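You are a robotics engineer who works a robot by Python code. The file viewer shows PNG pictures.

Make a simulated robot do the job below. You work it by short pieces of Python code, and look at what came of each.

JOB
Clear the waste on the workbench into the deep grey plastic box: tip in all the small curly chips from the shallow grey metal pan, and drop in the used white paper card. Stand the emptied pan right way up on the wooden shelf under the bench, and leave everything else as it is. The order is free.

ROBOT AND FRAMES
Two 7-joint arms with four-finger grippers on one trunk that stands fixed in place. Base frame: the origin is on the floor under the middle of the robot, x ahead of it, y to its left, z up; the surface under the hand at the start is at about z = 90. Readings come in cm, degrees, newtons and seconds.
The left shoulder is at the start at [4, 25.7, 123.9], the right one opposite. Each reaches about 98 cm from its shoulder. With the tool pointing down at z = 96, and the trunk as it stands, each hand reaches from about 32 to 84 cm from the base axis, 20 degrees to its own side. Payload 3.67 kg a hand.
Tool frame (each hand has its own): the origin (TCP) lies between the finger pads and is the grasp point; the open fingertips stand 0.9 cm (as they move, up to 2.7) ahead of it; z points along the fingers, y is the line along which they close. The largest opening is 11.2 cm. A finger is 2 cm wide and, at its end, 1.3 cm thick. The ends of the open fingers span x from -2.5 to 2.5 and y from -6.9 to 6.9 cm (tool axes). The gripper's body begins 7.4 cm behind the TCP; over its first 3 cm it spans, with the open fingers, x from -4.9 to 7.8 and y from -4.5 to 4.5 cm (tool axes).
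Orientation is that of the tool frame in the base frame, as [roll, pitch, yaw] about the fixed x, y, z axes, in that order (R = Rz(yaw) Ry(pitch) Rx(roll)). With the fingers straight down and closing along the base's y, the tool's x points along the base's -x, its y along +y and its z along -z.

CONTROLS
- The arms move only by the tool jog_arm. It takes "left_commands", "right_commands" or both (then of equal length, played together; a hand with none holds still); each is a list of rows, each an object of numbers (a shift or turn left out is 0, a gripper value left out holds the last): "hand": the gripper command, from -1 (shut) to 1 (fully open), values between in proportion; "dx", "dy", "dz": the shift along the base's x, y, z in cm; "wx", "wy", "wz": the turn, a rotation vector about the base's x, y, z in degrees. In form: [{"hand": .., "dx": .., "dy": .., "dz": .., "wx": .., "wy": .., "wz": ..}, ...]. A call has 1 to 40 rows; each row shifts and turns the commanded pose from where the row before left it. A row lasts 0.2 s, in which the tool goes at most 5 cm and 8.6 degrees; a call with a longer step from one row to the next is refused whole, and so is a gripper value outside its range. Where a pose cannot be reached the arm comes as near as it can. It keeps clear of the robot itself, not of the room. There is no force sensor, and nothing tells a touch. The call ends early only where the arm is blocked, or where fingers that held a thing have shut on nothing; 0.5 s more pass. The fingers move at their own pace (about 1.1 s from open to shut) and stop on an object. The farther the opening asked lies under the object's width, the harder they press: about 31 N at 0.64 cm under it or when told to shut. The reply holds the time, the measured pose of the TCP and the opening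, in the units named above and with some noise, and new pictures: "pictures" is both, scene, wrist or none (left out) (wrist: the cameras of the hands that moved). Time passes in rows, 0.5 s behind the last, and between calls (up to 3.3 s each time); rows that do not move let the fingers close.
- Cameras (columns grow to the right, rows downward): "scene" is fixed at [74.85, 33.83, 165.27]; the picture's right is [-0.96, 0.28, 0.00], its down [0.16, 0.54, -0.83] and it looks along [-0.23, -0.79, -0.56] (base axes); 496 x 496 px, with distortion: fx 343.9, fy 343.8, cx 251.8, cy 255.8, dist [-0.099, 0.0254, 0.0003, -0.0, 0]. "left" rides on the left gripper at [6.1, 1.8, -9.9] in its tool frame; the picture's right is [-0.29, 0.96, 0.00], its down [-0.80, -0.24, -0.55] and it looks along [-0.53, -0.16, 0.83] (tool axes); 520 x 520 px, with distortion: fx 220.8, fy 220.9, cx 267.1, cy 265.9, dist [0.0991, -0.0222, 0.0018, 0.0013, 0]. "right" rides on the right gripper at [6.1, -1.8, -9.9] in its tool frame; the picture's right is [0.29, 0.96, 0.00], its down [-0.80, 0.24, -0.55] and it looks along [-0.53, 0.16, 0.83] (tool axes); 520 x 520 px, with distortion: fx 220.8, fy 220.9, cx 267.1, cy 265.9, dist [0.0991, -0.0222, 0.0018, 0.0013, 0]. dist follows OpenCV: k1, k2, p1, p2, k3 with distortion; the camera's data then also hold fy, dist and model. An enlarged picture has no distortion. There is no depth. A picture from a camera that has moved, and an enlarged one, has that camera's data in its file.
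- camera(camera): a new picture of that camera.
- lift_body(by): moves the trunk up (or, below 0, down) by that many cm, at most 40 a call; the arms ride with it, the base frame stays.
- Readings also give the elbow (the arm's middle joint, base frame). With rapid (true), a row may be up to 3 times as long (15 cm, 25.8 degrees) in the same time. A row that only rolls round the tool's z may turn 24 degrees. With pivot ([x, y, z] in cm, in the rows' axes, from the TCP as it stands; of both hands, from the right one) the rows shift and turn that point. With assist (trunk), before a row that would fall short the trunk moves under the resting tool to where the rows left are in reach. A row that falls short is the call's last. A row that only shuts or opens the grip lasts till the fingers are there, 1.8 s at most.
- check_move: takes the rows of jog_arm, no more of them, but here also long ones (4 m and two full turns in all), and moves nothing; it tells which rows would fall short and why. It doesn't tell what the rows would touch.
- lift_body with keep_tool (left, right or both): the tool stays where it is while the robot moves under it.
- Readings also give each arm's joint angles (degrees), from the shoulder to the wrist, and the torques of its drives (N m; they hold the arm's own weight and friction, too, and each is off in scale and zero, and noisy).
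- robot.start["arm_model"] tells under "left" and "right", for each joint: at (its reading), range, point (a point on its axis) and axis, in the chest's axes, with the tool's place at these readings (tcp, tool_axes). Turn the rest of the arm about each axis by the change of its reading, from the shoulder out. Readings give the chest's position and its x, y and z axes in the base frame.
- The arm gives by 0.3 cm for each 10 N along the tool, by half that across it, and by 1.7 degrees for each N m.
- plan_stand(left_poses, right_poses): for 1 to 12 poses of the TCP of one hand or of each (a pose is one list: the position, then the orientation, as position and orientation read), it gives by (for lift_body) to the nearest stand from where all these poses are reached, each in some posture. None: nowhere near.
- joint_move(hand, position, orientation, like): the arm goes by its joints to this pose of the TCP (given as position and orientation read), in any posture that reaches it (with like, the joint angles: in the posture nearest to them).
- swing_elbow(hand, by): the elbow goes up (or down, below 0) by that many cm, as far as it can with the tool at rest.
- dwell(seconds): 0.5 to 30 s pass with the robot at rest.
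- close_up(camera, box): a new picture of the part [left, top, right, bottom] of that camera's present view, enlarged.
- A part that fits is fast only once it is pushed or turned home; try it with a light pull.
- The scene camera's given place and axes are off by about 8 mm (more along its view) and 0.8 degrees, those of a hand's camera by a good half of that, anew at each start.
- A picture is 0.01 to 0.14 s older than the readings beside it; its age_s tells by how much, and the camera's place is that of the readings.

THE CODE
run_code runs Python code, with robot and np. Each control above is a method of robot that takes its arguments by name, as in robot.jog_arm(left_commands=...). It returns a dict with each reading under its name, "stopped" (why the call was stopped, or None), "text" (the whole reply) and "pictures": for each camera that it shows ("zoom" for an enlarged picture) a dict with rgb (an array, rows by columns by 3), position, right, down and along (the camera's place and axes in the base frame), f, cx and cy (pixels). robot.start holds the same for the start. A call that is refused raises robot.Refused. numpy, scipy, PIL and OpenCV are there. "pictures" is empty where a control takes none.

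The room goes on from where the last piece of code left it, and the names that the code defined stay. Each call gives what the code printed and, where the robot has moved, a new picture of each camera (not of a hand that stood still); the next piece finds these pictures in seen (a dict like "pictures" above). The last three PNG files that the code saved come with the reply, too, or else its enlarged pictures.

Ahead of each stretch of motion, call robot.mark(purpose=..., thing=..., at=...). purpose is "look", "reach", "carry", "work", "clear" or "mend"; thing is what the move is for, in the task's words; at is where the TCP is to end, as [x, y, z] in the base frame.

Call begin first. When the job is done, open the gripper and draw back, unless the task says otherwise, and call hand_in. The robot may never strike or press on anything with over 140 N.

Request:
begin()

```text
The code runs in /workdir/runs/start0.
t: 0.0
left_position: [35.18, -1.23, 140.62]
left_orientation: [179.9, -0.1, -180.0]
left_finger_gap: 11.2
left_joint angles: [124.4, 19.0, -69.9, 93.2, -52.0, 115.1, -90.9]
left_joint torques: [15.66, 3.23, 13.0, -5.28, 0.06, 0.05, 0.05]
left_elbow: [31.55, 34.5, 144.03]
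right_position: [32.82, -38.75, 137.26]
right_orientation: [179.8, -0.1, 179.9]
right_finger_gap: 11.21
right_joint angles: [20.1, 120.1, 19.9, 112.2, 135.6, -112.1, 31.5]
right_joint torques: [7.78, 8.33, 10.12, -8.68, -0.1, 0.12, -0.02]
right_elbow: [0.4, -55.37, 142.27]
trunk travel left (down, up): [-36.0, 15.4]
chest position: [0.35, -0.2, 123.78]
chest axes: [[1.0, 0.0, -0.0031], [0.0, 1.0, 0.0016], [0.0031, -0.0016, 1.0]]
at 0 s; pictures: scene, right, left
```

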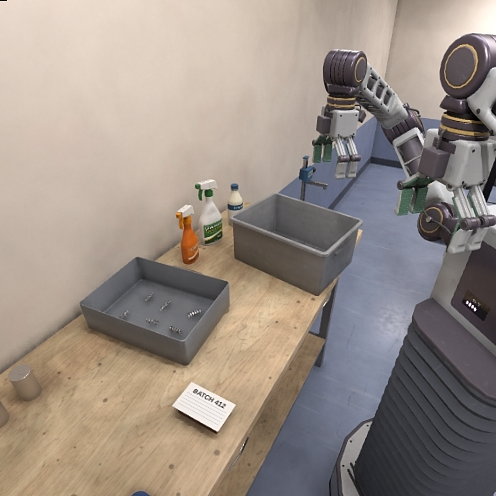

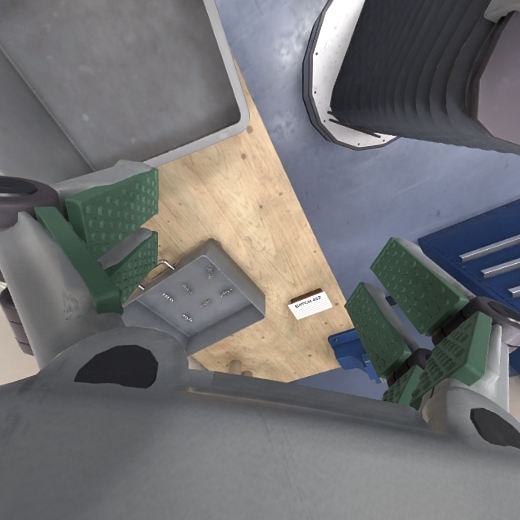

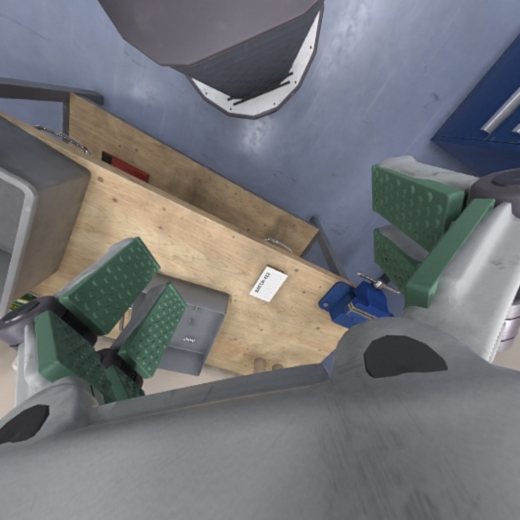

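```python
import json
print(robot.start.keys())
for k,v in robot.start['pictures'].items():
    print(k,{a:b for a,b in v.items() if a!='rgb'})
print(json.dumps(robot.start['arm_model'],default=str))
from PIL import Image
def save(p,name):
    Image.fromarray(np.asarray(p['rgb']).astype(np.uint8)).save(name)
z1=robot.close_up(camera='scene',box=[65,225,245,405])
print({a:b for a,b in z1['pictures']['zoom'].items() if a!='rgb'}, z1['pictures']['zoom']['rgb'].shape)
z2=robot.close_up(camera='scene',box=[160,360,260,460])
z3=robot.close_up(camera='scene',box=[210,150,380,320])
```

```text
dict_keys(['stopped', 'text', 't', 'left_position', 'left_orientation', 'left_finger_gap', 'left_joint angles', 'left_joint torques', 'left_elbow', 'right_position', 'right_orientation', 'right_finger_gap', 'right_joint angles', 'right_joint torques', 'right_elbow', 'trunk travel left (down, up)', 'chest position', 'chest axes', 'pictures', 'arm_model'])
scene {'position': array([ 74.85,  33.83, 165.27]), 'right': array([-0.959 ,  0.2833,  0.    ]), 'down': array([ 0.1593,  0.5392, -0.827 ]), 'along': array([-0.2343, -0.7931, -0.5622]), 'f': 343.9, 'cx': 251.8, 'cy': 255.8, 'fy': 343.8, 'dist': array([-0.099 ,  0.0254,  0.0003, -0.    ,  0.    ]), 'model': 'radial', 'age_s': 0.098}
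right {'position': array([ 26.8 , -40.44, 147.17]), 'right': array([-0.2881,  0.9576,  0.0012]), 'down': array([0.797 , 0.2391, 0.5545]), 'along': array([ 0.5307,  0.1608, -0.8321]), 'f': 220.8, 'cx': 267.1, 'cy': 265.9, 'fy': 220.9, 'dist': array([ 0.0991, -0.0222,  0.0018,  0.0013,  0.    ]), 'model': 'radial', 'age_s': 0.023}
left {'position': array([ 29.21,   0.62, 150.56]), 'right': array([ 0.2882,  0.9575, -0.0014]), 'down': array([ 0.7978, -0.2394,  0.5532]), 'along': array([ 0.5294, -0.1606, -0.833 ]), 'f': 220.8, 'cx': 267.1, 'cy': 265.9, 'fy': 220.9, 'dist': array([ 0.0991, -0.0222,  0.0018,  0.0013,  0.    ]), 'model': 'radial', 'age_s': 0.033}
{"left": {"at": [124.38, 19.04, -69.9, 93.25, -51.97, 115.12, -90.94], "range": [[-66.0, 170.0], [-23.0, 147.0], [-147.0, 147.0], [2.0, 144.0], [-164.0, 164.0], [-115.0, 115.0], [-172.0, 172.0]], "point": [[3.62, 18.31, 0.07], [3.62, 25.86, 0.06], [11.83, 29.31, 5.71], [31.17, 34.49, 20.37], [33.86, 23.82, 27.64], [34.22, -0.74, 39.25], [34.25, -0.76, 33.75]], "axis": [[0.0, -1.0, 0.0016], [-0.5672, 0.0013, 0.8236], [-0.7785, -0.3272, -0.5357], [0.625, -0.326, -0.7093], [-0.0132, 0.9041, -0.4271], [0.9998, 0.0169, 0.0047], [-0.0048, 0.0028, 1.0]], "slides": [false, false, false, false, false, false, false], "tcp": [34.33, -0.8, 17.1], "tool_axes": [[-1.0, -0.0004, -0.0048], [-0.0004, 1.0, -0.0028], [0.0048, -0.0028, -1.0]]}, "right": {"at": [20.14, 120.1, 19.91, 112.17, 135.6, -112.14, 31.49], "range": [[-66.0, 170.0], [-23.0, 147.0], [-147.0, 147.0], [2.0, 144.0], [-164.0, 164.0], [-115.0, 115.0], [-172.0, 172.0]], "point": [[3.62, -17.91, 0.13], [3.62, -25.45, 0.14], [1.79, -34.57, 5.12], [0.02, -55.28, 18.67], [10.52, -51.45, 25.68], [31.92, -38.27, 36.0], [31.94, -38.28, 30.5]], "axis": [[0.0, -1.0, 0.0016], [-0.9378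, -0.0006, -0.3472], [-0.1742, -0.8643, 0.4718], [-0.6018, 0.4727, 0.6438], [0.7875, 0.4853, 0.3798], [0.5229, -0.8524, 0.0047], [0.0052, -0.0023, -1.0]], "slides": [false, false, false, false, false, false, false], "tcp": [32.03, -38.32, 13.85], "tool_axes": [[-1.0, -0.0008, -0.0052], [-0.0008, 1.0, -0.0024], [0.0052, -0.0023, -1.0]]}}
{'position': array([ 74.85,  33.83, 165.27]), 'right': array([-0.959 ,  0.2833,  0.    ]), 'down': array([ 0.1593,  0.5392, -0.827 ]), 'along': array([-0.2343, -0.7931, -0.5622]), 'f': 903.4, 'cx': 513.8, 'cy': 84.4, 'age_s': 0.098} (496, 496, 3)
at 0 s; pictures: 002_zoom.png, 003_zoom.png, 004_zoom.png
```

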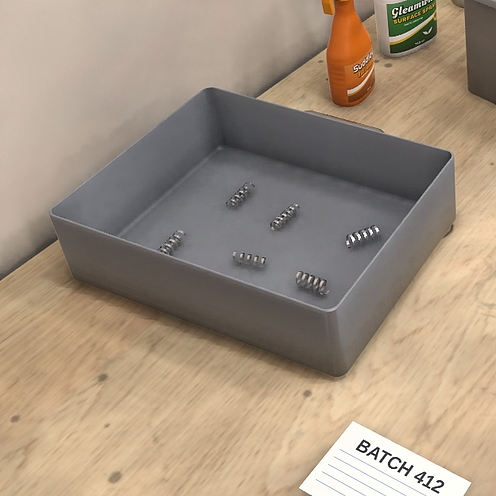

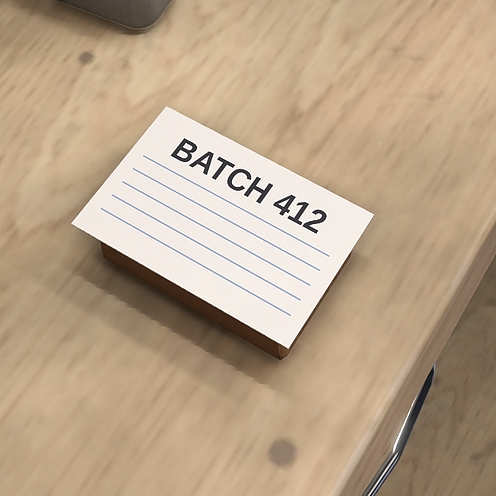

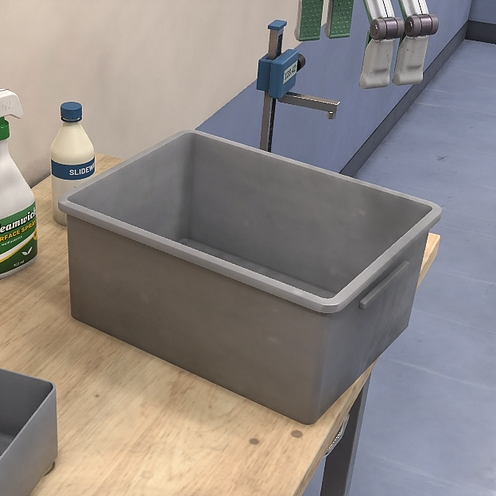

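```python
r1=robot.close_up(camera='right',box=[110,220,280,390])
r2=robot.close_up(camera='right',box=[270,260,360,350])
l1=robot.close_up(camera='left',box=[225,240,315,330])
```

```text
at 0 s; pictures: 005_zoom.png, 006_zoom.png, 007_zoom.png
```

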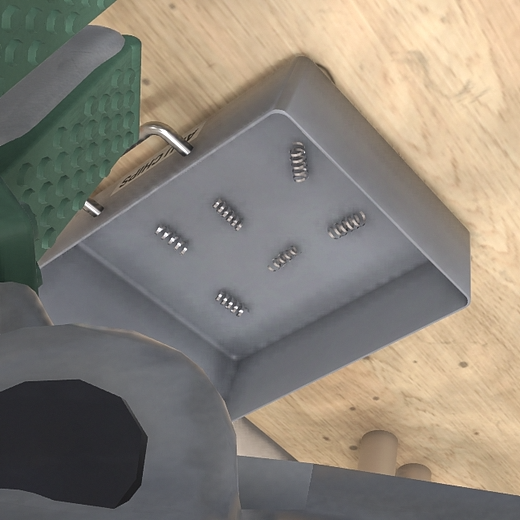

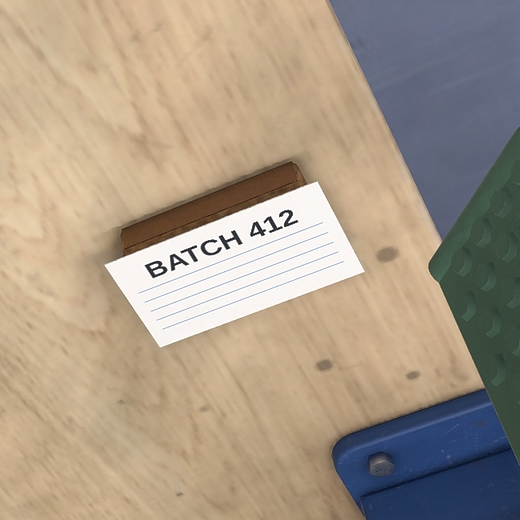

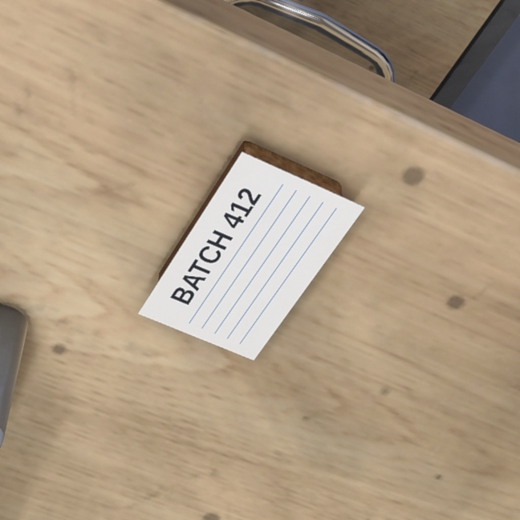

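```python
l2=robot.close_up(camera='left',box=[20,60,200,240])
l3=robot.close_up(camera='left',box=[170,130,350,310])
l4=robot.close_up(camera='left',box=[100,255,240,395])
```

```text
at 0 s; pictures: 008_zoom.png, 009_zoom.png, 010_zoom.png
```

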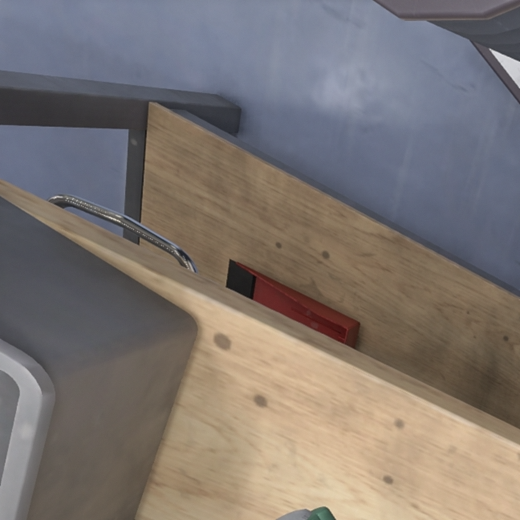

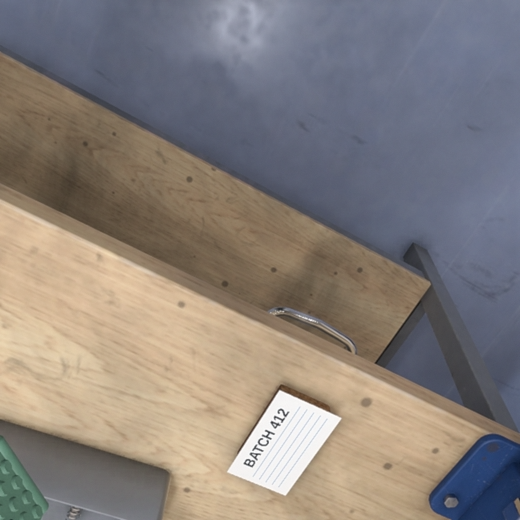

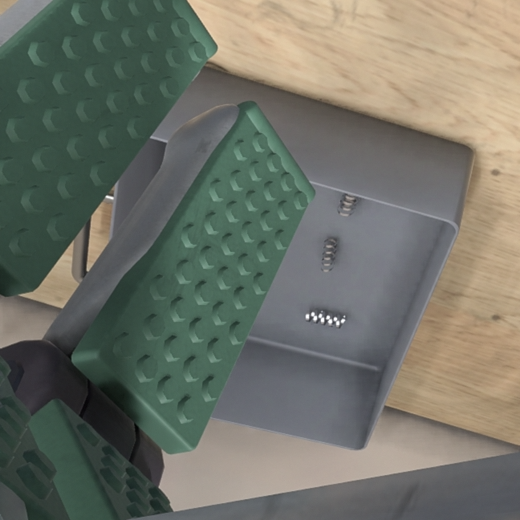

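```python
import cv2
def Z(r): return r['pictures']['zoom']
def ray(p,u,v):
    if 'dist' in p and p.get('dist') is not None:
        K=np.array([[p['f'],0,p['cx']],[0,p.get('fy',p['f']),p['cy']],[0,0,1]])
        x,y=cv2.undistortPointsIter(np.array([[[u,v]]],float),K,np.array(p['dist'],float),None,None,(3,100,1e-9))[0,0]
    else:
        x=(u-p['cx'])/p['f']; y=(v-p['cy'])/p['f']
    d=np.array(p['along'])+x*np.array(p['right'])+y*np.array(p['down'])
    return np.array(p['position'],float), d/np.linalg.norm(d)
def tri(*obs):
    A=np.zeros((3,3));b=np.zeros(3);rs=[]
    for p,u,v in obs:
        o,d=ray(p,u,v);M=np.eye(3)-np.outer(d,d);A+=M;b+=M@o;rs.append((o,M))
    x=np.linalg.solve(A,b)
    return x.round(2),[round(float(np.linalg.norm(M@(x-o))),2) for o,M in rs]
def onz(p,u,v,z):
    o,d=ray(p,u,v);return (o+d*(z-o[2])/d[2]).round(2)
def proj(p,X):
    X=np.array(X,float)-p['position']
    x=X@p['right']/(X@p['along']);y=X@p['down']/(X@p['along'])
    if 'dist' in p and p.get('dist') is not None:
        k1,k2,p1,p2,k3=p['dist'];r2=x*x+y*y;s=1+k1*r2+k2*r2*r2
        x,y=x*s+2*p1*x*y+p2*(r2+2*x*x),y*s+p1*(r2+2*y*y)+2*p2*x*y
    return np.array([p['cx']+p['f']*x,p['cy']+p.get('fy',p['f'])*y]).round(1)
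S0=robot.start['pictures']['scene'];L0=robot.start['pictures']['left'];R0=robot.start['pictures']['right']
print('card')
print(tri((Z(z2),166,107),(Z(r2),105,264),(Z(l1),138,313)))
print(tri((Z(z2),373,214),(Z(r2),317,181),(Z(l1),242,152)))
print(tri((Z(z2),288,348),(Z(r2),364,272),(Z(l1),364,207)))
print(tri((Z(z2),71,224),(Z(r2),160,347),(Z(l1),254,360)))
print('pan rim')
print(tri((Z(z1),333,312),(Z(r1),469,304),(Z(l4),459,226)))
print(tri((Z(z1),50,212),(Z(l4),364,450)))
print(tri((Z(z1),453,153),(Z(r1),277,109)))
print('pan bottom')
print(tri((Z(z1),340,378),(Z(r1),470,236),(Z(l4),473,148)))
print('knots')
print(tri((Z(z2),282,452),(Z(r2),388,254),(Z(l1),413,175)))
print(tri((Z(z2),87,58),(Z(l1),59,349)))
print(tri((Z(z3),296,434),(Z(l2),222,342)))
print(tri((Z(z3),254,440),(Z(l2),260,401)))
```

```text
card
(array([ 74.37, -19.21,  93.48]), [0.18, 0.37, 0.35])
(array([ 65.44, -10.28,  93.38]), [0.24, 0.43, 0.25])
(array([70.77, -4.91, 93.49]), [0.24, 0.43, 0.24])
(array([ 79.71, -13.82,  93.6 ]), [0.16, 0.39, 0.3])
pan rim
(array([ 74.73, -26.68, 100.35]), [0.28, 0.03, 0.3])
(array([101.59, -48.39, 100.9 ]), [0.29, 0.29])
(array([ 58.38, -47.34,  99.65]), [0.16, 0.16])
pan bottom
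(array([ 74.87, -26.85,  90.48]), [0.2, 0.26, 0.35])
knots
(array([71.75, -2.05, 90.24]), [0.32, 0.51, 0.22])
(array([ 78.4 , -26.23,  90.2 ]), [0.23, 0.23])
(array([ 30.55, -44.27,  88.52]), [0.41, 0.41])
(array([ 35.93, -44.12,  89.02]), [0.35, 0.35])
at 0 s; pictures: none, as the robot has not moved
```

```python
for z in (99.5,100,100.5):
    print(z,[onz(Z(z1),*q,z) for q in [(50,212),(333,312),(453,153),(210,88)]])
print('pan floor', tri((Z(z1),220,147),(Z(r1),75,245)))
print('chips')
print(tri((Z(z1),364,237),(Z(r1),299,162)))
print(tri((Z(z1),312,282),(Z(r1),347,225),(Z(l4),347,203)))
print(tri((Z(z1),250,259),(Z(r1),283,258),(Z(l4),329,255)))
print(tri((Z(z1),172,243),(Z(r1),232,302),(Z(l4),326,319)))
print(tri((Z(z1),285,216),(Z(r1),228,215)))
print(tri((Z(z1),240,195),(Z(r1),172,239)))
print('handle')
for q in [(188,152),(100,212),(152,127)]:
    print([onz(Z(r1),*q,z) for z in (96,97,98)])
for q in [(381,130),(303,111)]:
    print([onz(Z(z1),*q,z) for z in (96,97,98)])
def ortho(p,z,xr=(0,130),yr=(-120,50),s=5):
    xs=np.arange(xr[1],xr[0],-1/s);ys=np.arange(yr[1],yr[0],-1/s)
    Y,X=np.meshgrid(ys,xs)
    P=np.stack([X,Y,np.full_like(X,z)],-1)-p['position']
    a=P@p['along'];x=P@p['right']/a;y=P@p['down']/a
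    r2=x*x+y*y
    if p.get('dist') is not None:
        k1,k2,p1,p2,k3=p['dist'];sc=1+k1*r2+k2*r2*r2
        x,y=x*sc+2*p1*x*y+p2*(r2+2*x*x),y*sc+p1*(r2+2*y*y)+2*p2*x*y
    u=p['cx']+p['f']*x;v=p['cy']+p['f']*y
    u[(a<=0)|(r2>2.8)]=-10
    im=cv2.remap(np.asarray(p['rgb']).astype(np.uint8),u.astype(np.float32),v.astype(np.float32),cv2.INTER_LINEAR)
    for gx in range(int(np.ceil(xr[0]/10))*10,xr[1],10):
        for gy in range(int(np.ceil(yr[0]/10))*10,yr[1],10):
            c=(int((yr[1]-gy)*s),int((xr[1]-gx)*s));cv2.circle(im,c,1,(255,0,0),-1)
            if gx%20==0 and gy%20==0: cv2.putText(im,f'{gx},{gy}',c,0,0.3,(255,255,0),1)
    return im
Image.fromarray(ortho(S0,90)).save('a.png')
Image.fromarray(ortho(L0,90)).save('b.png')
Image.fromarray(ortho(R0,90)).save('c.png')
```

```text
99.5 [array([102.02, -49.7 ,  99.5 ]), array([ 74.66, -27.11,  99.5 ]), array([ 58.26, -47.33,  99.5 ]), array([ 85.18, -69.24,  99.5 ])]
100 [array([101.82, -49.07, 100.  ]), array([ 74.66, -26.65, 100.  ]), array([ 58.39, -46.71, 100.  ]), array([ 85.1 , -68.46, 100.  ])]
100.5 [array([101.61, -48.43, 100.5 ]), array([ 74.66, -26.18, 100.5 ]), array([ 58.51, -46.09, 100.5 ]), array([ 85.02, -67.67, 100.5 ])]
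pan floor (array([ 85.47, -66.19,  92.64]), [0.41, 0.41])
chips
(array([ 69.8 , -45.73,  90.86]), [0.14, 0.14])
(array([ 76.28, -39.89,  91.76]), [0.47, 0.37, 0.78])
(array([ 82.76, -45.5 ,  91.52]), [0.36, 0.05, 0.41])
(array([ 91.13, -50.14,  91.84]), [0.23, 0.23, 0.43])
(array([ 78.41, -51.74,  91.17]), [0.18, 0.18])
(array([ 83.42, -57.13,  91.24]), [0.18, 0.18])
handle
[array([ 67.77, -55.01,  96.  ]), array([ 66.97, -54.73,  97.  ]), array([ 66.17, -54.44,  98.  ])]
[array([ 77.27, -62.57,  96.  ]), array([ 76.28, -62.13,  97.  ]), array([ 75.29, -61.7 ,  98.  ])]
[array([ 65.96, -58.21,  96.  ]), array([ 65.2 , -57.86,  97.  ]), array([ 64.43, -57.51,  98.  ])]
[array([ 65.07, -58.79,  96.  ]), array([ 65.21, -57.45,  97.  ]), array([ 65.35, -56.12,  98.  ])]
[array([ 74.16, -65.76,  96.  ]), array([ 74.17, -64.33,  97.  ]), array([ 74.18, -62.89,  98.  ])]
at 0 s; pictures: a.png, b.png, c.png
```

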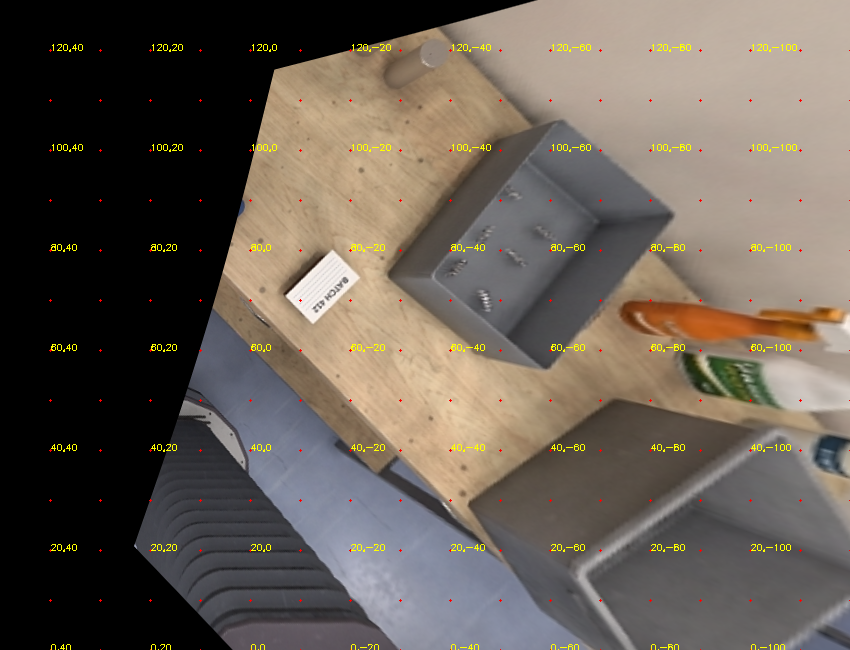

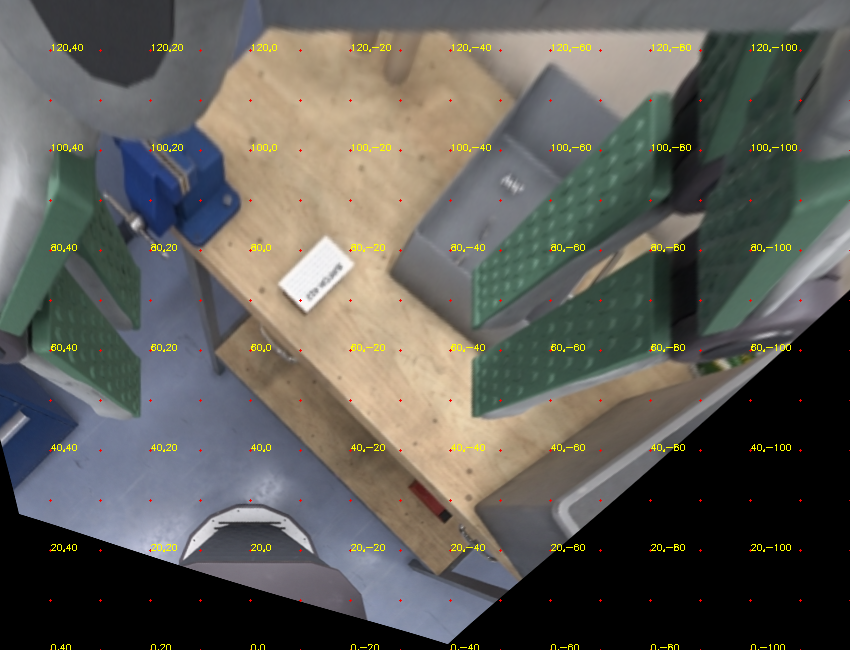

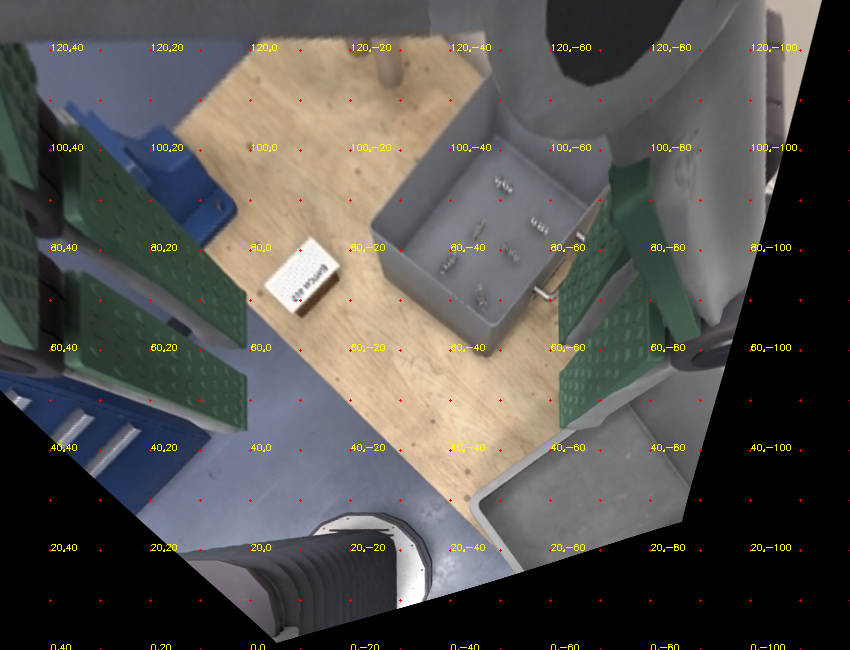

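```python
z4=robot.close_up(camera='scene',box=[270,270,380,380])
z5=robot.close_up(camera='scene',box=[185,345,335,495])
r3=robot.close_up(camera='right',box=[0,0,270,270])
```

```text
at 0 s; pictures: 011_zoom.png, 012_zoom.png, 013_zoom.png
```

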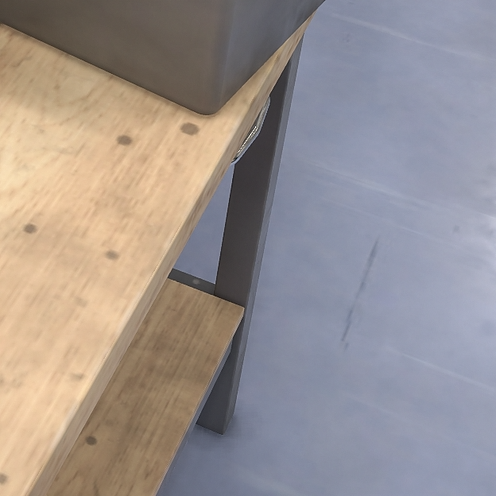

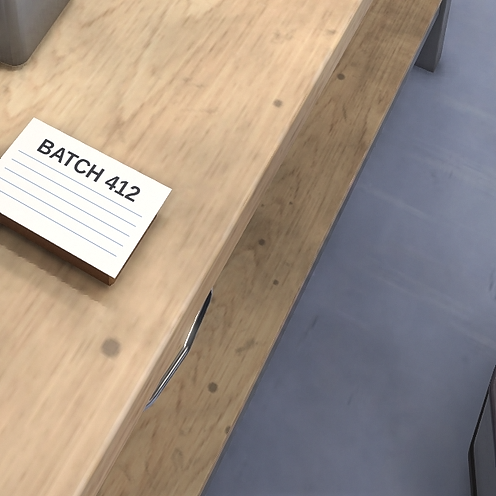

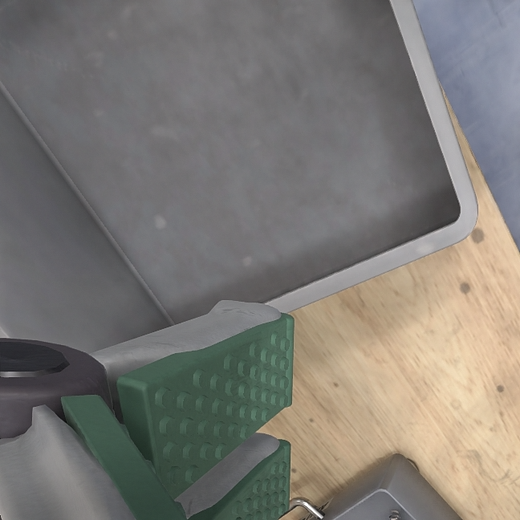

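```python
print('shelf corner',tri((Z(z4),243,307),(Z(l2),149,101)))
print('leg foot',tri((Z(z4),224,434),(Z(l2),241,107)))
print('knots', tri((Z(z4),189,129),(Z(l2),222,342),(Z(r3),477,235)), tri((Z(z4),124,140),(Z(l2),260,401),(Z(r3),465,288)),tri((Z(z4),30,229),(Z(l2),388,480),(Z(r3),501,388)))
print('shelf knots',tri((Z(z5),212,387),(Z(l3),189,179)),tri((Z(z5),341,76),(Z(l2),325,255)))
print('box rim near corner',tri((Z(z3),330,305),(Z(r3),470,229),(Z(l2),50,385)))
print('box bottom corner',tri((Z(z3),310,424),(Z(l2),198,322)))
for z in (108,109,110,111):
    print(z,[onz(Z(z3),*q,z) for q in [(58,203),(330,305),(441,207),(187,130)]])
print('bottom',[onz(Z(z3),*q,90) for q in [(72,316),(310,424),(408,325)]])
print('edge R', [onz(Z(r2),*q,90) for q in [(328,0),(440,235)]], onz(Z(r3),519,245,90),onz(Z(r3),445,92,90))
print('edge L', [onz(Z(l3),*q,90) for q in [(0,198),(300,345)]],[onz(Z(l2),*q,90) for q in [(0,192),(519,445)]])
print('edge S', [onz(Z(z5),*q,90) for q in [(358,0),(75,495)]],onz(Z(z3),438,235,90))
for z in (22,25,28,30):
    print(z,'shelf L',onz(Z(l3),430,283,z),onz(Z(l2),149,101,z), 'red',onz(Z(l2),231,260,z+3),onz(Z(l2),358,322,z+3))
print('foot left',onz(Z(l3),413,243,0),onz(Z(l2),241,107,0))
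```

```text
shelf corner (array([ -1.94, -81.91,  18.53]), [0.56, 0.56])
leg foot (array([ -2.07, -81.53,  -6.23]), [0.66, 0.66])
knots (array([ 30.65, -43.55,  89.23]), [0.4, 0.55, 0.24]) (array([ 36.01, -43.56,  89.45]), [0.39, 0.53, 0.2]) (array([ 46.02, -36.5 ,  89.7 ]), [0.33, 0.5, 0.28])
shelf knots (array([ 58.33, -26.8 ,  22.11]), [0.24, 0.24]) (array([ 25.04, -66.9 ,  20.96]), [0.59, 0.59])
box rim near corner (array([ 29.17, -43.01, 107.22]), [0.28, 0.04, 0.28])
box bottom corner (array([ 28.57, -44.74,  89.14]), [0.37, 0.37])
108 [array([ 51.8 , -71.55, 108.  ]), array([ 29.81, -41.56, 108.  ]), array([  7.04, -57.25, 108.  ]), array([ 29.16, -87.7 , 108.  ])]
109 [array([ 52.2 , -69.71, 109.  ]), array([ 30.59, -40.24, 109.  ]), array([  8.23, -55.66, 109.  ]), array([ 29.96, -85.58, 109.  ])]
110 [array([ 52.6 , -67.87, 110.  ]), array([ 31.38, -38.92, 110.  ]), array([  9.41, -54.07, 110.  ]), array([ 30.75, -83.46, 110.  ])]
111 [array([ 53.  , -66.03, 111.  ]), array([ 32.17, -37.61, 111.  ]), array([ 10.6 , -52.48, 111.  ]), array([ 31.55, -81.34, 111.  ])]
bottom [array([ 50.25, -72.7 ,  90.  ]), array([ 29.09, -43.37,  90.  ]), array([  7.84, -57.97,  90.  ])]
edge R [array([ 56.04, -12.84,  90.  ]), array([69.16,  0.56, 90.  ])] [ 30.06 -38.75  90.  ] [ 20.26 -48.97  90.  ]
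edge L [array([ 39.55, -30.  ,  90.  ]), array([62.84, -7.39, 90.  ])] [array([ 16.38, -52.61,  90.  ]), array([ 46.48, -23.25,  90.  ])]
edge S [array([ 44.17, -25.7 ,  90.  ]), array([75.85,  5.57, 90.  ])] [ -8.94 -78.04  90.  ]
22 shelf L [93.93 14.43 22.  ] [ -0.94 -80.32  22.  ] red [ 21.52 -80.92  25.  ] [ 36.26 -66.07  25.  ]
25 shelf L [92.42 14.11 25.  ] [ -0.23 -78.43  25.  ] red [ 21.7  -78.97  28.  ] [ 36.09 -64.48  28.  ]
28 shelf L [90.91 13.79 28.  ] [  0.47 -76.54  28.  ] red [ 21.89 -77.02  31.  ] [ 35.92 -62.88  31.  ]
30 shelf L [89.9  13.57 30.  ] [  0.94 -75.28  30.  ] red [ 22.01 -75.72  33.  ] [ 35.81 -61.82  33.  ]
foot left [93.41 14.6   0.  ] [ -0.58 -78.89   0.  ]
at 0 s; pictures: none, as the robot has not moved
```

```python
z6=robot.close_up(camera='scene',box=[168,372,240,444])
r4=robot.close_up(camera='right',box=[283,277,339,333])
l5=robot.close_up(camera='left',box=[243,258,293,308])
```

```text
at 0 s; pictures: 014_zoom.png, 015_zoom.png, 016_zoom.png
```

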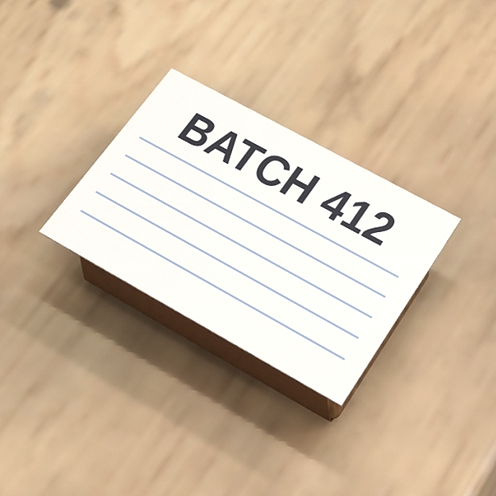

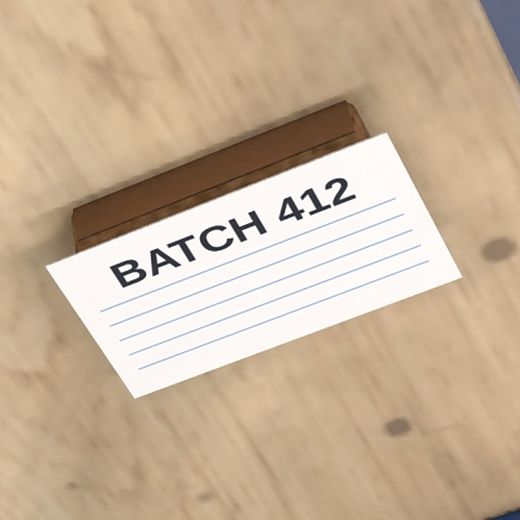

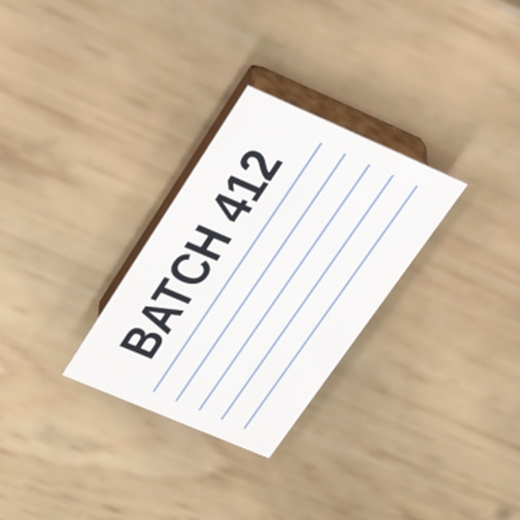

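```python
from scipy.optimize import least_squares
from scipy.spatial.transform import Rotation as Rot
def adj(p,c):
    q=dict(p);R=Rot.from_rotvec(np.radians(c[3:6])).as_matrix()
    q['position']=np.array(p['position'])+c[:3]
    for k in('right','down','along'):q[k]=R@np.array(p[k])
    return q
S,Rr,L='S','R','L'
pts={
'P1':([(S,z6,170,68.5),(Rr,r4,45.5,265),(L,l5,62,374)],'card'),
'P2':([(S,z6,461.5,218),(Rr,r4,386,132.5),(L,l5,248,85)],'card'),
'P3':([(S,z6,342,406),(Rr,r4,462,278),(L,l5,467.5,184)],'card'),
'P4':([(S,z6,39,232),(Rr,r4,135,399),(L,l5,269,458)],'card'),
'A':([(S,z1,333,312),(Rr,r1,469,304),(L,l4,459,226)],'rim'),
'B':([(S,z1,50,212),(L,l4,364,450)],'rim'),
'C':([(S,z1,453,153),(Rr,r1,277,109)],'rim'),
'k1':([(S,z2,282,452),(Rr,r4,498,249),(L,l1,413,175)],'bench'),
'k2':([(S,z2,87,58),(L,l1,59,349)],'bench'),
'k3':([(S,z4,189,129),(L,l2,222,342),(Rr,r3,477,235)],'bench'),
'k4':([(S,z4,124,140),(L,l2,260,401),(Rr,r3,465,288)],'bench'),
'k5':([(S,z4,30,229),(L,l2,388,480),(Rr,r3,501,388)],'bench'),
'k6':([(S,z4,112,255),(L,l2,399,424)],'bench'),
'k7':([(S,z5,278,103),(L,l3,181,304)],'bench'),
's1':([(S,z4,243,307),(L,l2,149,101)],'shelf'),
's2':([(S,z5,212,387),(L,l3,189,179)],'shelf'),
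's3':([(S,z5,341,76),(L,l2,325,255)],'shelf'),
's4':([(S,z5,262,242),(L,l3,85,144)],'shelf'),
's5':([(S,z5,276,283),(L,l3,114,134)],'shelf'),
'f':([(S,z4,224,434),(L,l2,241,107)],'floor'),
}
names=list(pts);groups=['card','rim','bench','shelf'];ci={'S':0,'R':1,'L':2}
sig={'S':[.8,.8,.8,.6,.6,.6],'R':[.4,.4,.4,.4,.4,.4],'L':[.4,.4,.4,.4,.4,.4]}
def res(x):
    c=x[:18].reshape(3,6);g=dict(zip(groups,x[18:22]));g['floor']=0;X=x[22:].reshape(-1,3);r=[]
    for k in ci:r+=list(c[ci[k]]/sig[k])
    r.append((g['bench']-90)/0.4)
    for n,P in zip(names,X):
        for cam,z,u,v in pts[n][0]:
            o,d=ray(adj(Z(z),c[ci[cam]]),u,v);e=(P-o)/np.linalg.norm(P-o)-d
            r+=list(e/(0.003 if pts[n][1]=='rim' else 0.0008))
        r.append((P[2]-g[pts[n][1]])/0.05)
    return np.array(r)
x0=np.r_[np.zeros(18),93.5,100,90,24,np.ravel([tri(*[(Z(z),u,v) for _,z,u,v in pts[n][0]])[0] for n in names])]
sol=least_squares(res,x0);x=sol.x;print(sol.cost,x[:18].reshape(3,6).round(2),x[18:22].round(2))
CS,CR,CL=x[:18].reshape(3,6)
def aS(z):return adj(Z(z),CS)
def aR(z):return adj(Z(z),CR)
def aL(z):return adj(Z(z),CL)
E=np.array([onz(aL(l3),0,198,90),onz(aL(l3),300,345,90),onz(aL(l2),0,192,90),onz(aL(l2),519,445,90),onz(aR(r2),328,0,90),onz(aR(r2),440,235,90),onz(aR(r3),519,245,90),onz(aR(r3),445,92,90)])
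print('edge angle',np.degrees(np.arctan(np.polyfit(E[:,0],E[:,1],1)[0])))
ang=np.radians(45);U=np.array([np.cos(ang),np.sin(ang),0]);N=np.array([np.sin(ang),-np.cos(ang),0]);EZ=np.array([0,0,1.])
def tb(P):P=np.array(P,float);return np.array([P@U,P@N,P[2]]).round(2)
def fb(u,n,z):return u*U+n*N+z*EZ
print([tb(e) for e in E])
for n,P in zip(names,x[22:].reshape(-1,3)):print(n,P.round(2),tb(P))
zb=x[20];zs=x[21]
print('block S',[tb(onz(aS(z6),*q,zb)) for q in [(84,280),(330,421),(339,418),(430,272)]])
print('block R',[tb(onz(aR(r4),*q,zb)) for q in [(73,209),(346,100),(352,103),(370,137)]])
print('block L',[tb(onz(aL(l5),*q,zb)) for q in [(99,303),(252,66),(260,65),(420,137),(426,145)]])
print('shelf',tb(onz(aL(l3),430,283,zs)),tb(onz(aL(l2),149,101,zs)),'red',tb(onz(aL(l2),231,260,zs)),tb(onz(aL(l2),358,322,zs)),'foot',tb(onz(aL(l3),413,243,0)))
br=tri((aS(z3),330,305),(aR(r3),470,229),(aL(l2),50,385));print('box rim',br)
print([ (onz(aS(z3),*q,br[0][2]),tb(onz(aS(z3),*q,br[0][2]))) for q in [(58,203),(330,305),(441,207),(187,130)]])
print('pan',[(onz(aS(z1),*q,x[19]),tb(onz(aS(z1),*q,x[19]))) for q in [(50,212),(333,312),(453,153),(210,88)]])
```

```text
7.980314126587761 [[ 0.05  0.86  0.34 -0.39  0.51  0.31]
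 [-0.02 -0.05 -0.07 -0.03 -0.01 -0.34]
 [ 0.01 -0.17 -0.15  0.18  0.24  0.05]] [ 93.39 100.2   90.1   24.31]
edge angle 44.679051540881694
[array([ 6.7 , 48.87, 90.  ]), array([38.98, 49.31, 90.  ]), array([-25.55,  48.51,  90.  ]), array([16.31, 48.98, 90.  ]), array([30.41, 48.98, 90.  ]), array([49.14, 48.9 , 90.  ]), array([-6.22, 48.72, 90.  ]), array([-20.36,  48.94,  90.  ])]
P1 [ 74.19 -19.4   93.37] [38.75 66.18 93.37]
P2 [ 65.15 -10.41  93.4 ] [38.71 53.43 93.4 ]
P3 [70.56 -5.01 93.39] [46.35 53.43 93.39]
P4 [ 79.58 -13.99  93.4 ] [46.38 66.17 93.4 ]
A [ 74.63 -26.92 100.2 ] [ 33.74  71.81 100.2 ]
B [101.93 -48.91 100.2 ] [ 37.49 106.66 100.2 ]
C [ 58.07 -47.59 100.2 ] [  7.41  74.71 100.2 ]
k1 [71.56 -2.18 90.1 ] [49.06 52.14 90.1 ]
k2 [ 78.06 -26.24  90.11] [36.64 73.75 90.11]
k3 [ 30.44 -43.39  90.09] [-9.16 52.2  90.09]
k4 [ 35.75 -43.47  90.11] [-5.46 56.02 90.11]
k5 [ 45.7  -36.53  90.12] [ 6.48 58.15 90.12]
k6 [ 41.15 -32.66  90.11] [ 6.   52.2  90.11]
k7 [ 54.25 -17.64  90.11] [25.89 50.83 90.11]
s1 [ -0.71 -78.57  24.31] [-56.06  55.05  24.31]
s2 [ 57.43 -26.22  24.31] [22.07 59.15 24.31]
s3 [ 24.89 -65.34  24.31] [-28.6   63.81  24.31]
s4 [ 45.76 -42.39  24.31] [ 2.38 62.34 24.31]
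s5 [ 45.7  -36.45  24.31] [ 6.54 58.09 24.31]
f [ -1.09 -78.51   0.  ] [-56.29  54.74   0.  ]
block S [array([45.64, 65.24, 90.1 ]), array([45.58, 54.6 , 90.1 ]), array([45.34, 54.39, 90.1 ]), array([39.29, 54.47, 90.1 ])]
block R [array([39.63, 65.18, 90.1 ]), array([39.58, 54.52, 90.1 ]), array([39.82, 54.38, 90.1 ]), array([41.6 , 54.38, 90.1 ])]
block L [array([39.49, 65.4 , 90.1 ]), array([39.52, 54.65, 90.1 ]), array([39.72, 54.5 , 90.1 ]), array([45.52, 54.48, 90.1 ]), array([45.84, 54.67, 90.1 ])]
shelf [75.28 54.89 24.31] [-56.06  54.96  24.31] red [-42.33  72.1   24.31] [-21.35  72.    24.31] foot [76.03 54.93  0.  ]
box rim (array([ 29.02, -42.88, 107.88]), [0.3, 0.2, 0.36])
[(array([ 51.33, -73.82, 107.88]), array([-15.9 ,  88.49, 107.88])), (array([ 28.64, -43.2 , 107.88]), array([-10.3 ,  50.8 , 107.88])), (array([  5.02, -59.92, 107.88]), array([-38.82,  45.92, 107.88])), (array([ 27.96, -91.2 , 107.88]), array([-44.72,  84.26, 107.88]))]
pan [(array([101.92, -49.11, 100.2 ]), array([ 37.34, 106.79, 100.2 ])), (array([ 74.45, -26.76, 100.2 ]), array([ 33.72,  71.57, 100.2 ])), (array([ 58.07, -47.44, 100.2 ]), array([  7.52,  74.61, 100.2 ])), (array([ 85.24, -69.19, 100.2 ]), array([ 11.35, 109.2 , 100.2 ]))]
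at 0 s; pictures: none, as the robot has not moved
```

```python
z7=robot.close_up(camera='scene',box=[290,40,440,190])
z8=robot.close_up(camera='scene',box=[165,170,275,280])
l6=robot.close_up(camera='left',box=[350,140,520,310])
```

```text
at 0 s; pictures: 017_zoom.png, 018_zoom.png, 019_zoom.png
```

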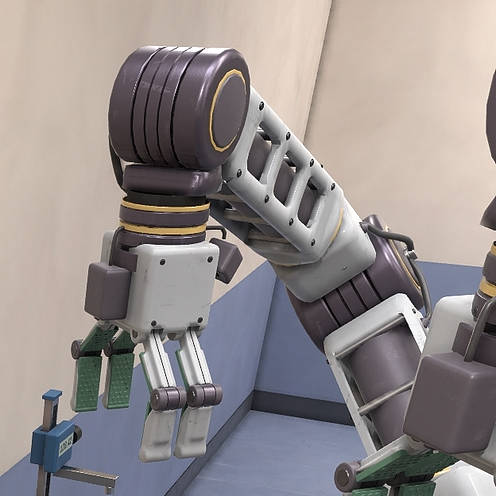

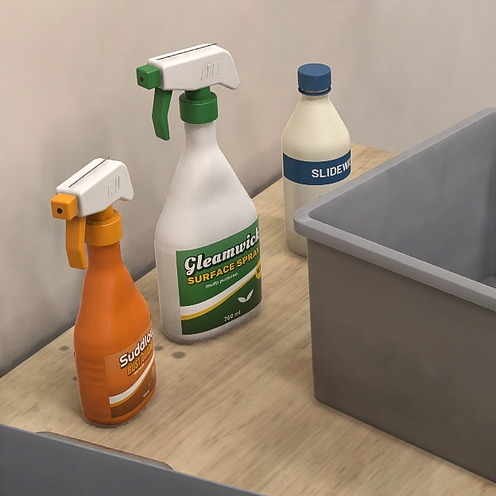

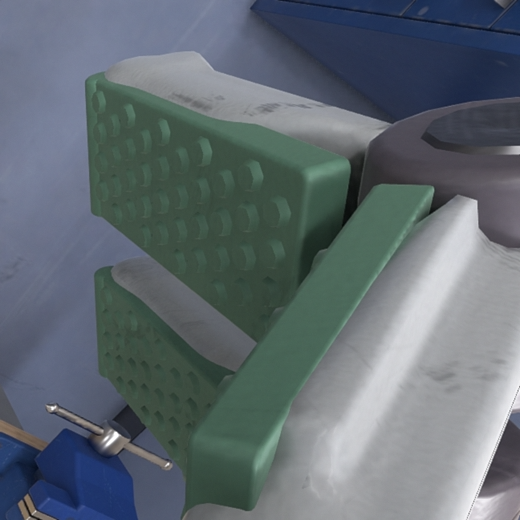

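```python
z9=robot.close_up(camera='scene',box=[260,240,496,476])
r5=robot.close_up(camera='right',box=[290,0,520,230])
l7=robot.close_up(camera='left',box=[100,0,340,240])
```

```text
at 0 s; pictures: 020_zoom.png, 021_zoom.png, 022_zoom.png
```

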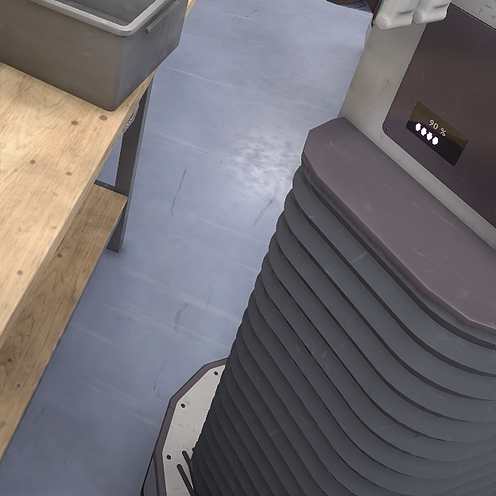

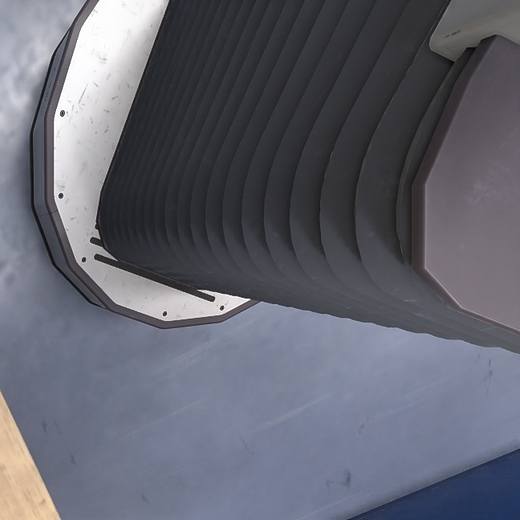

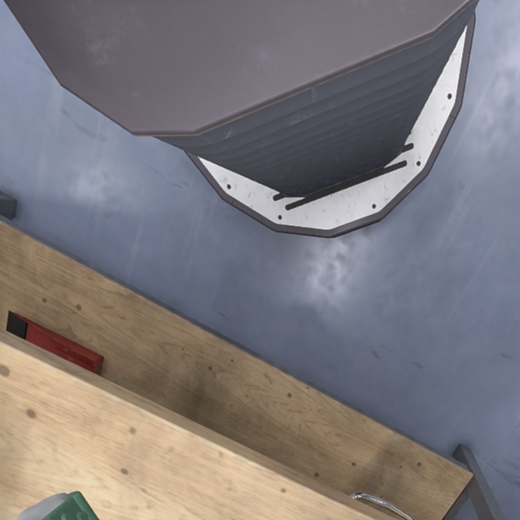

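```python
print('col top',tri((aS(z9),303,157),(aR(r5),413,185),(aL(l7),60,85)),tri((aS(z9),313,182),(aR(r5),414,268),(aL(l7),135,135)),tri((aR(r5),458,312),(aL(l7),197,135)),tri((aS(z9),310,130),(aR(r5),414,268),(aL(l7),135,135)),tri((aS(z9),303,157),(aR(r5),414,268),(aL(l7),135,135)),tri((aS(z9),310,130),(aR(r5),413,185),(aL(l7),60,85)))
print('screws',tri((aR(r5),84,259),(aL(l7),280,217)),tri((aR(r5),137,314),(aL(l7),374,206)),tri((aR(r5),61,195),(aL(l7),229,186)))
print('chest corner',tri((aS(z9),340,116),(aR(r5),497,36)))
def onplane(p,u,v,P0,n):
    o,d=ray(p,u,v);n=np.array(n,float);return (o+d*((np.array(P0)-o)@n)/(d@n))
def Rm(o):return Rot.from_euler('xyz',o,degrees=True).as_matrix()
pl=np.array(robot.start['left_position']);Rl=Rm(robot.start['left_orientation'])
for q in [(86,80),(91,212),(303,172),(297,283),(95,272),(99,372)]:
    print('pad',(Rl.T@(onplane(Z(l6),*q,pl+5.6*Rl[:,1],Rl[:,1])-pl)).round(2))
# bottles
for nm,b,t in [('orange',(118,410),(95,160)),('white',(208,325),(195,45)),('slide',(315,248),(314,66))]:
    B=onz(aS(z8),*b,90.1);h=B-aS(z8)['position'];h[2]=0
    print(nm,B,tb(B),onplane(aS(z8),*t,B,h).round(1))
for uu in (-48,-52,-58):
    P=onplane(aS(z3),278,22,fb(uu,0,0),U);print('gauge top',P.round(1),tb(P), tb(onplane(aS(z3),338,105,fb(uu,0,0),U)))
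print('handles', tri((aS(z5),188,347),(aL(l3),290,310)), tri((aS(z5),188,347),(aL(l3),318,321)), tri((aS(z5),188,347),(aL(l3),345,336)))
print('top thick',tb(onplane(aS(z4),128,350,fb(0,48.9,0),N)),tb(onplane(aL(l3),0,184,fb(0,48.9,0),N)))
print('rear edge',tb(onz(aS(z8),0,377,90.1)),tb(onz(aS(z8),282,178,90.1)),tb(onz(aS(z8),395,152,90.1)),tb(onz(aS(z1),0,281,90.1)))
pr=np.array(robot.start['right_position']);Rr0=Rm(robot.start['right_orientation'])
for nm,q,yy in [('box front low',(86,312),0),('box low',(112,320),1.8),('body',(136,333),4.5),('body',(208,327),4.5),('cam low',(226,282),-1.8),('cam out',(243,258),-1.8),('wrist top',(180,46),0),('wrist l',(108,115),0),('wrist r',(252,110),0),('tip',(140,461),6.9),('tip',(205,453),6.9),('knuckle',(222,397),7)]:
    print(nm,(Rr0.T@(onplane(aS(z7),*q,pr+yy*Rr0[:,1],Rr0[:,1])-pr)).round(1))
```

```text
col top (array([ 16.31, -14.95, 105.36]), [1.34, 0.82, 1.41]) (array([ 19.4 , -11.22, 105.4 ]), [1.42, 0.41, 1.62]) (array([ 21.19,  -8.2 , 108.06]), [0.02, 0.02]) (array([ 19.88, -12.72, 109.79]), [1.27, 1.02, 1.16]) (array([ 19.84, -12.16, 107.33]), [0.17, 0.07, 0.16]) (array([ 16.46, -15.45, 107.88]), [0.21, 0.22, 0.03])
screws (array([ 22.23, -14.72,  24.04]), [0.03, 0.03]) (array([26.83,  5.25,  6.52]), [1.13, 1.13]) (array([ 14.33, -22.8 ,  23.95]), [0.02, 0.02])
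chest corner (array([ 10.78, -16.35, 108.34]), [0.16, 0.16])
pad [2.88 5.6  0.63]
pad [0.86 5.6  0.67]
pad [ 3.04  5.6  -4.14]
pad [ 2.04  5.6  -4.24]
pad [-0.18  5.6   0.61]
pad [-2.22  5.6   0.63]
orange [ 66.76 -76.94  90.1 ] [ -7.2  101.61  90.1 ] [ 66.4 -76.9 113.8]
white [ 56.68 -88.82  90.1 ] [-22.73 102.88  90.1 ] [ 56.1 -88.7 117.7]
slide [  43.32 -100.88   90.1 ] [-40.7  101.96  90.1 ] [  43.  -100.8  109.8]
gauge top [ 17.7 -85.6 124.6] [-48.    73.08 124.62] [-48.    63.38 114.76]
gauge top [ 15.9 -89.5 123.3] [-52.    74.51 123.31] [-52.    64.5  113.14]
gauge top [ 13.2 -95.2 121.3] [-58.    76.64 121.35] [-58.    66.17 110.71]
handles (array([65.05, -8.55, 74.8 ]), [0.62, 0.62]) (array([65.36, -5.57, 79.93]), [0.03, 0.03]) (array([65.77, -2.93, 84.9 ]), [0.29, 0.29])
top thick [10.34 48.9  86.68] [ 5.64 48.9  87.08]
rear edge [ -6.2  113.98  90.1 ] [-52.84 113.63  90.1 ] [-65.04 105.94  90.1 ] [ 41.64 113.91  90.1 ]
box front low [-5.1  0.  -9.2]
box low [-3.8  1.8 -8.9]
body [-3.2  4.5 -8.6]
body [ 2.7  4.5 -8.7]
cam low [  7.7  -1.8 -10.3]
cam out [  8.8  -1.8 -12. ]
wrist top [ -0.2   0.  -26.1]
wrist l [ -5.    0.  -22.1]
wrist r [  6.2   0.  -22.3]
tip [-2.7  6.9  0.2]
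tip [2.7 6.9 0.1]
knuckle [ 3.3  7.  -4.2]
at 0 s; pictures: none, as the robot has not moved
```

```python
AM=robot.start['arm_model']
def fk(q,side='right',chest=None,axes=None):
    m=AM[side];chest=np.array(robot.start['chest position'] if chest is None else chest,float);A=np.array(robot.start['chest axes'] if axes is None else axes).T
    R=np.eye(3);t=np.zeros(3);P=[]
    for i in range(7):
        p=np.array(m['point'][i]);a=np.array(m['axis'][i]);a=a/np.linalg.norm(a)
        P.append(R@p+t)
        Ri=Rot.from_rotvec(a*np.radians(q[i]-m['at'][i])).as_matrix()
        t=R@(p-Ri@p)+t;R=R@Ri
    return chest+A@(R@np.array(m['tcp'])+t),A@R@np.array(m['tool_axes']).T,[chest+A@p for p in P]
print(fk(robot.start['right_joint angles'])[0],fk(robot.start['right_joint angles'])[2][3])
def Rz(d):return Rot.from_euler('z',d,degrees=True).as_matrix()
def Ry(d):return Rot.from_euler('y',d,degrees=True).as_matrix()
def Rx(d):return Rot.from_euler('x',d,degrees=True).as_matrix()
RD=np.diag([-1.,1,-1])
def eul(R):return Rot.from_matrix(R).as_euler('xyz',degrees=True).round(2)
def rows_from(poses,p0,R0,hands=None):
    rows=[];p,R=np.array(p0,float),R0
    for i,(p1,R1) in enumerate(poses):
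        d=np.array(p1)-p;w=Rot.from_matrix(R1@R.T).as_rotvec(degrees=True)
        r=dict(dx=d[0],dy=d[1],dz=d[2],wx=w[0],wy=w[1],wz=w[2]);r={k:float(round(v,4)) for k,v in r.items()}
        if hands is not None and hands[i] is not None:r['hand']=float(hands[i])
        rows.append(r);p,R=np.array(p1,float),R1
    return rows
# pan frame: origin at middle of near rim; x=a (away), y=b (left), z up
TH=28
def Gpan(th=TH): return Rx(th)@Rz(90)@RD
print(Gpan().round(2))
gp=np.array([0,0,-3.3])
def tool_of(o,Rp): return np.array(o)+Rp@gp, Rp@Gpan()
BOXC=np.array([28.4,-66.8,107.9]);PSI_B=-144.3
LIP=np.array([35.2,0,0])
def pour(t,lip):
    Rp=Rz(PSI_B)@Ry(t);return tool_of(lip-Rp@LIP,Rp)
plan=[([72.4,-12.2,104],Rz(-45)@RD),([72.4,-12.2,93.7],Rz(-45)@RD),([50,-35,116],Rz(-35)@RD),([31,-64,114],Rz(-20)@RD),([31,-64,102],Rz(-20)@RD),([33,-62,114],Rz(-15)@RD),
 tool_of([66.3,-37.2,108],Rz(-38.7)),tool_of([66.3,-37.2,100.2],Rz(-38.7)),tool_of([58,-38,124],Rz(-50)),pour(0,BOXC+[0,0,18]),pour(45,BOXC+[0,0,10]),pour(90,BOXC+[0,0,3]),pour(135,BOXC+[0,0,0])]
c=robot.check_move(right_commands=rows_from(plan,pr,Rr0));print(c)
```

```text
[ 32.4396264  -38.52752911 137.43162758] [  0.44112449 -55.51013765 142.36359437]
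[[-0.   -1.    0.  ]
 [-0.88  0.    0.47]
 [-0.47  0.   -0.88]]
{'stopped': None, 'text': 'right hand would fall short: row 1, 2, 3 (row 1: joint 1, 2 at its end (1 is at the shoulder); short by 11.9 cm and 9.0 degrees; another posture of the arm reaches the last pose; with assist the robot looks for a place from which the rows are in reach)', 'right hand would fall short': 'row 1, 2, 3 (row 1: joint 1, 2 at its end (1 is at the shoulder); short by 11.9 cm and 9.0 degrees; another posture of the arm reaches the last pose; with assist the robot looks for a place from which the rows are in reach)', 'pictures': {}}
at 0 s; pictures: scene
```

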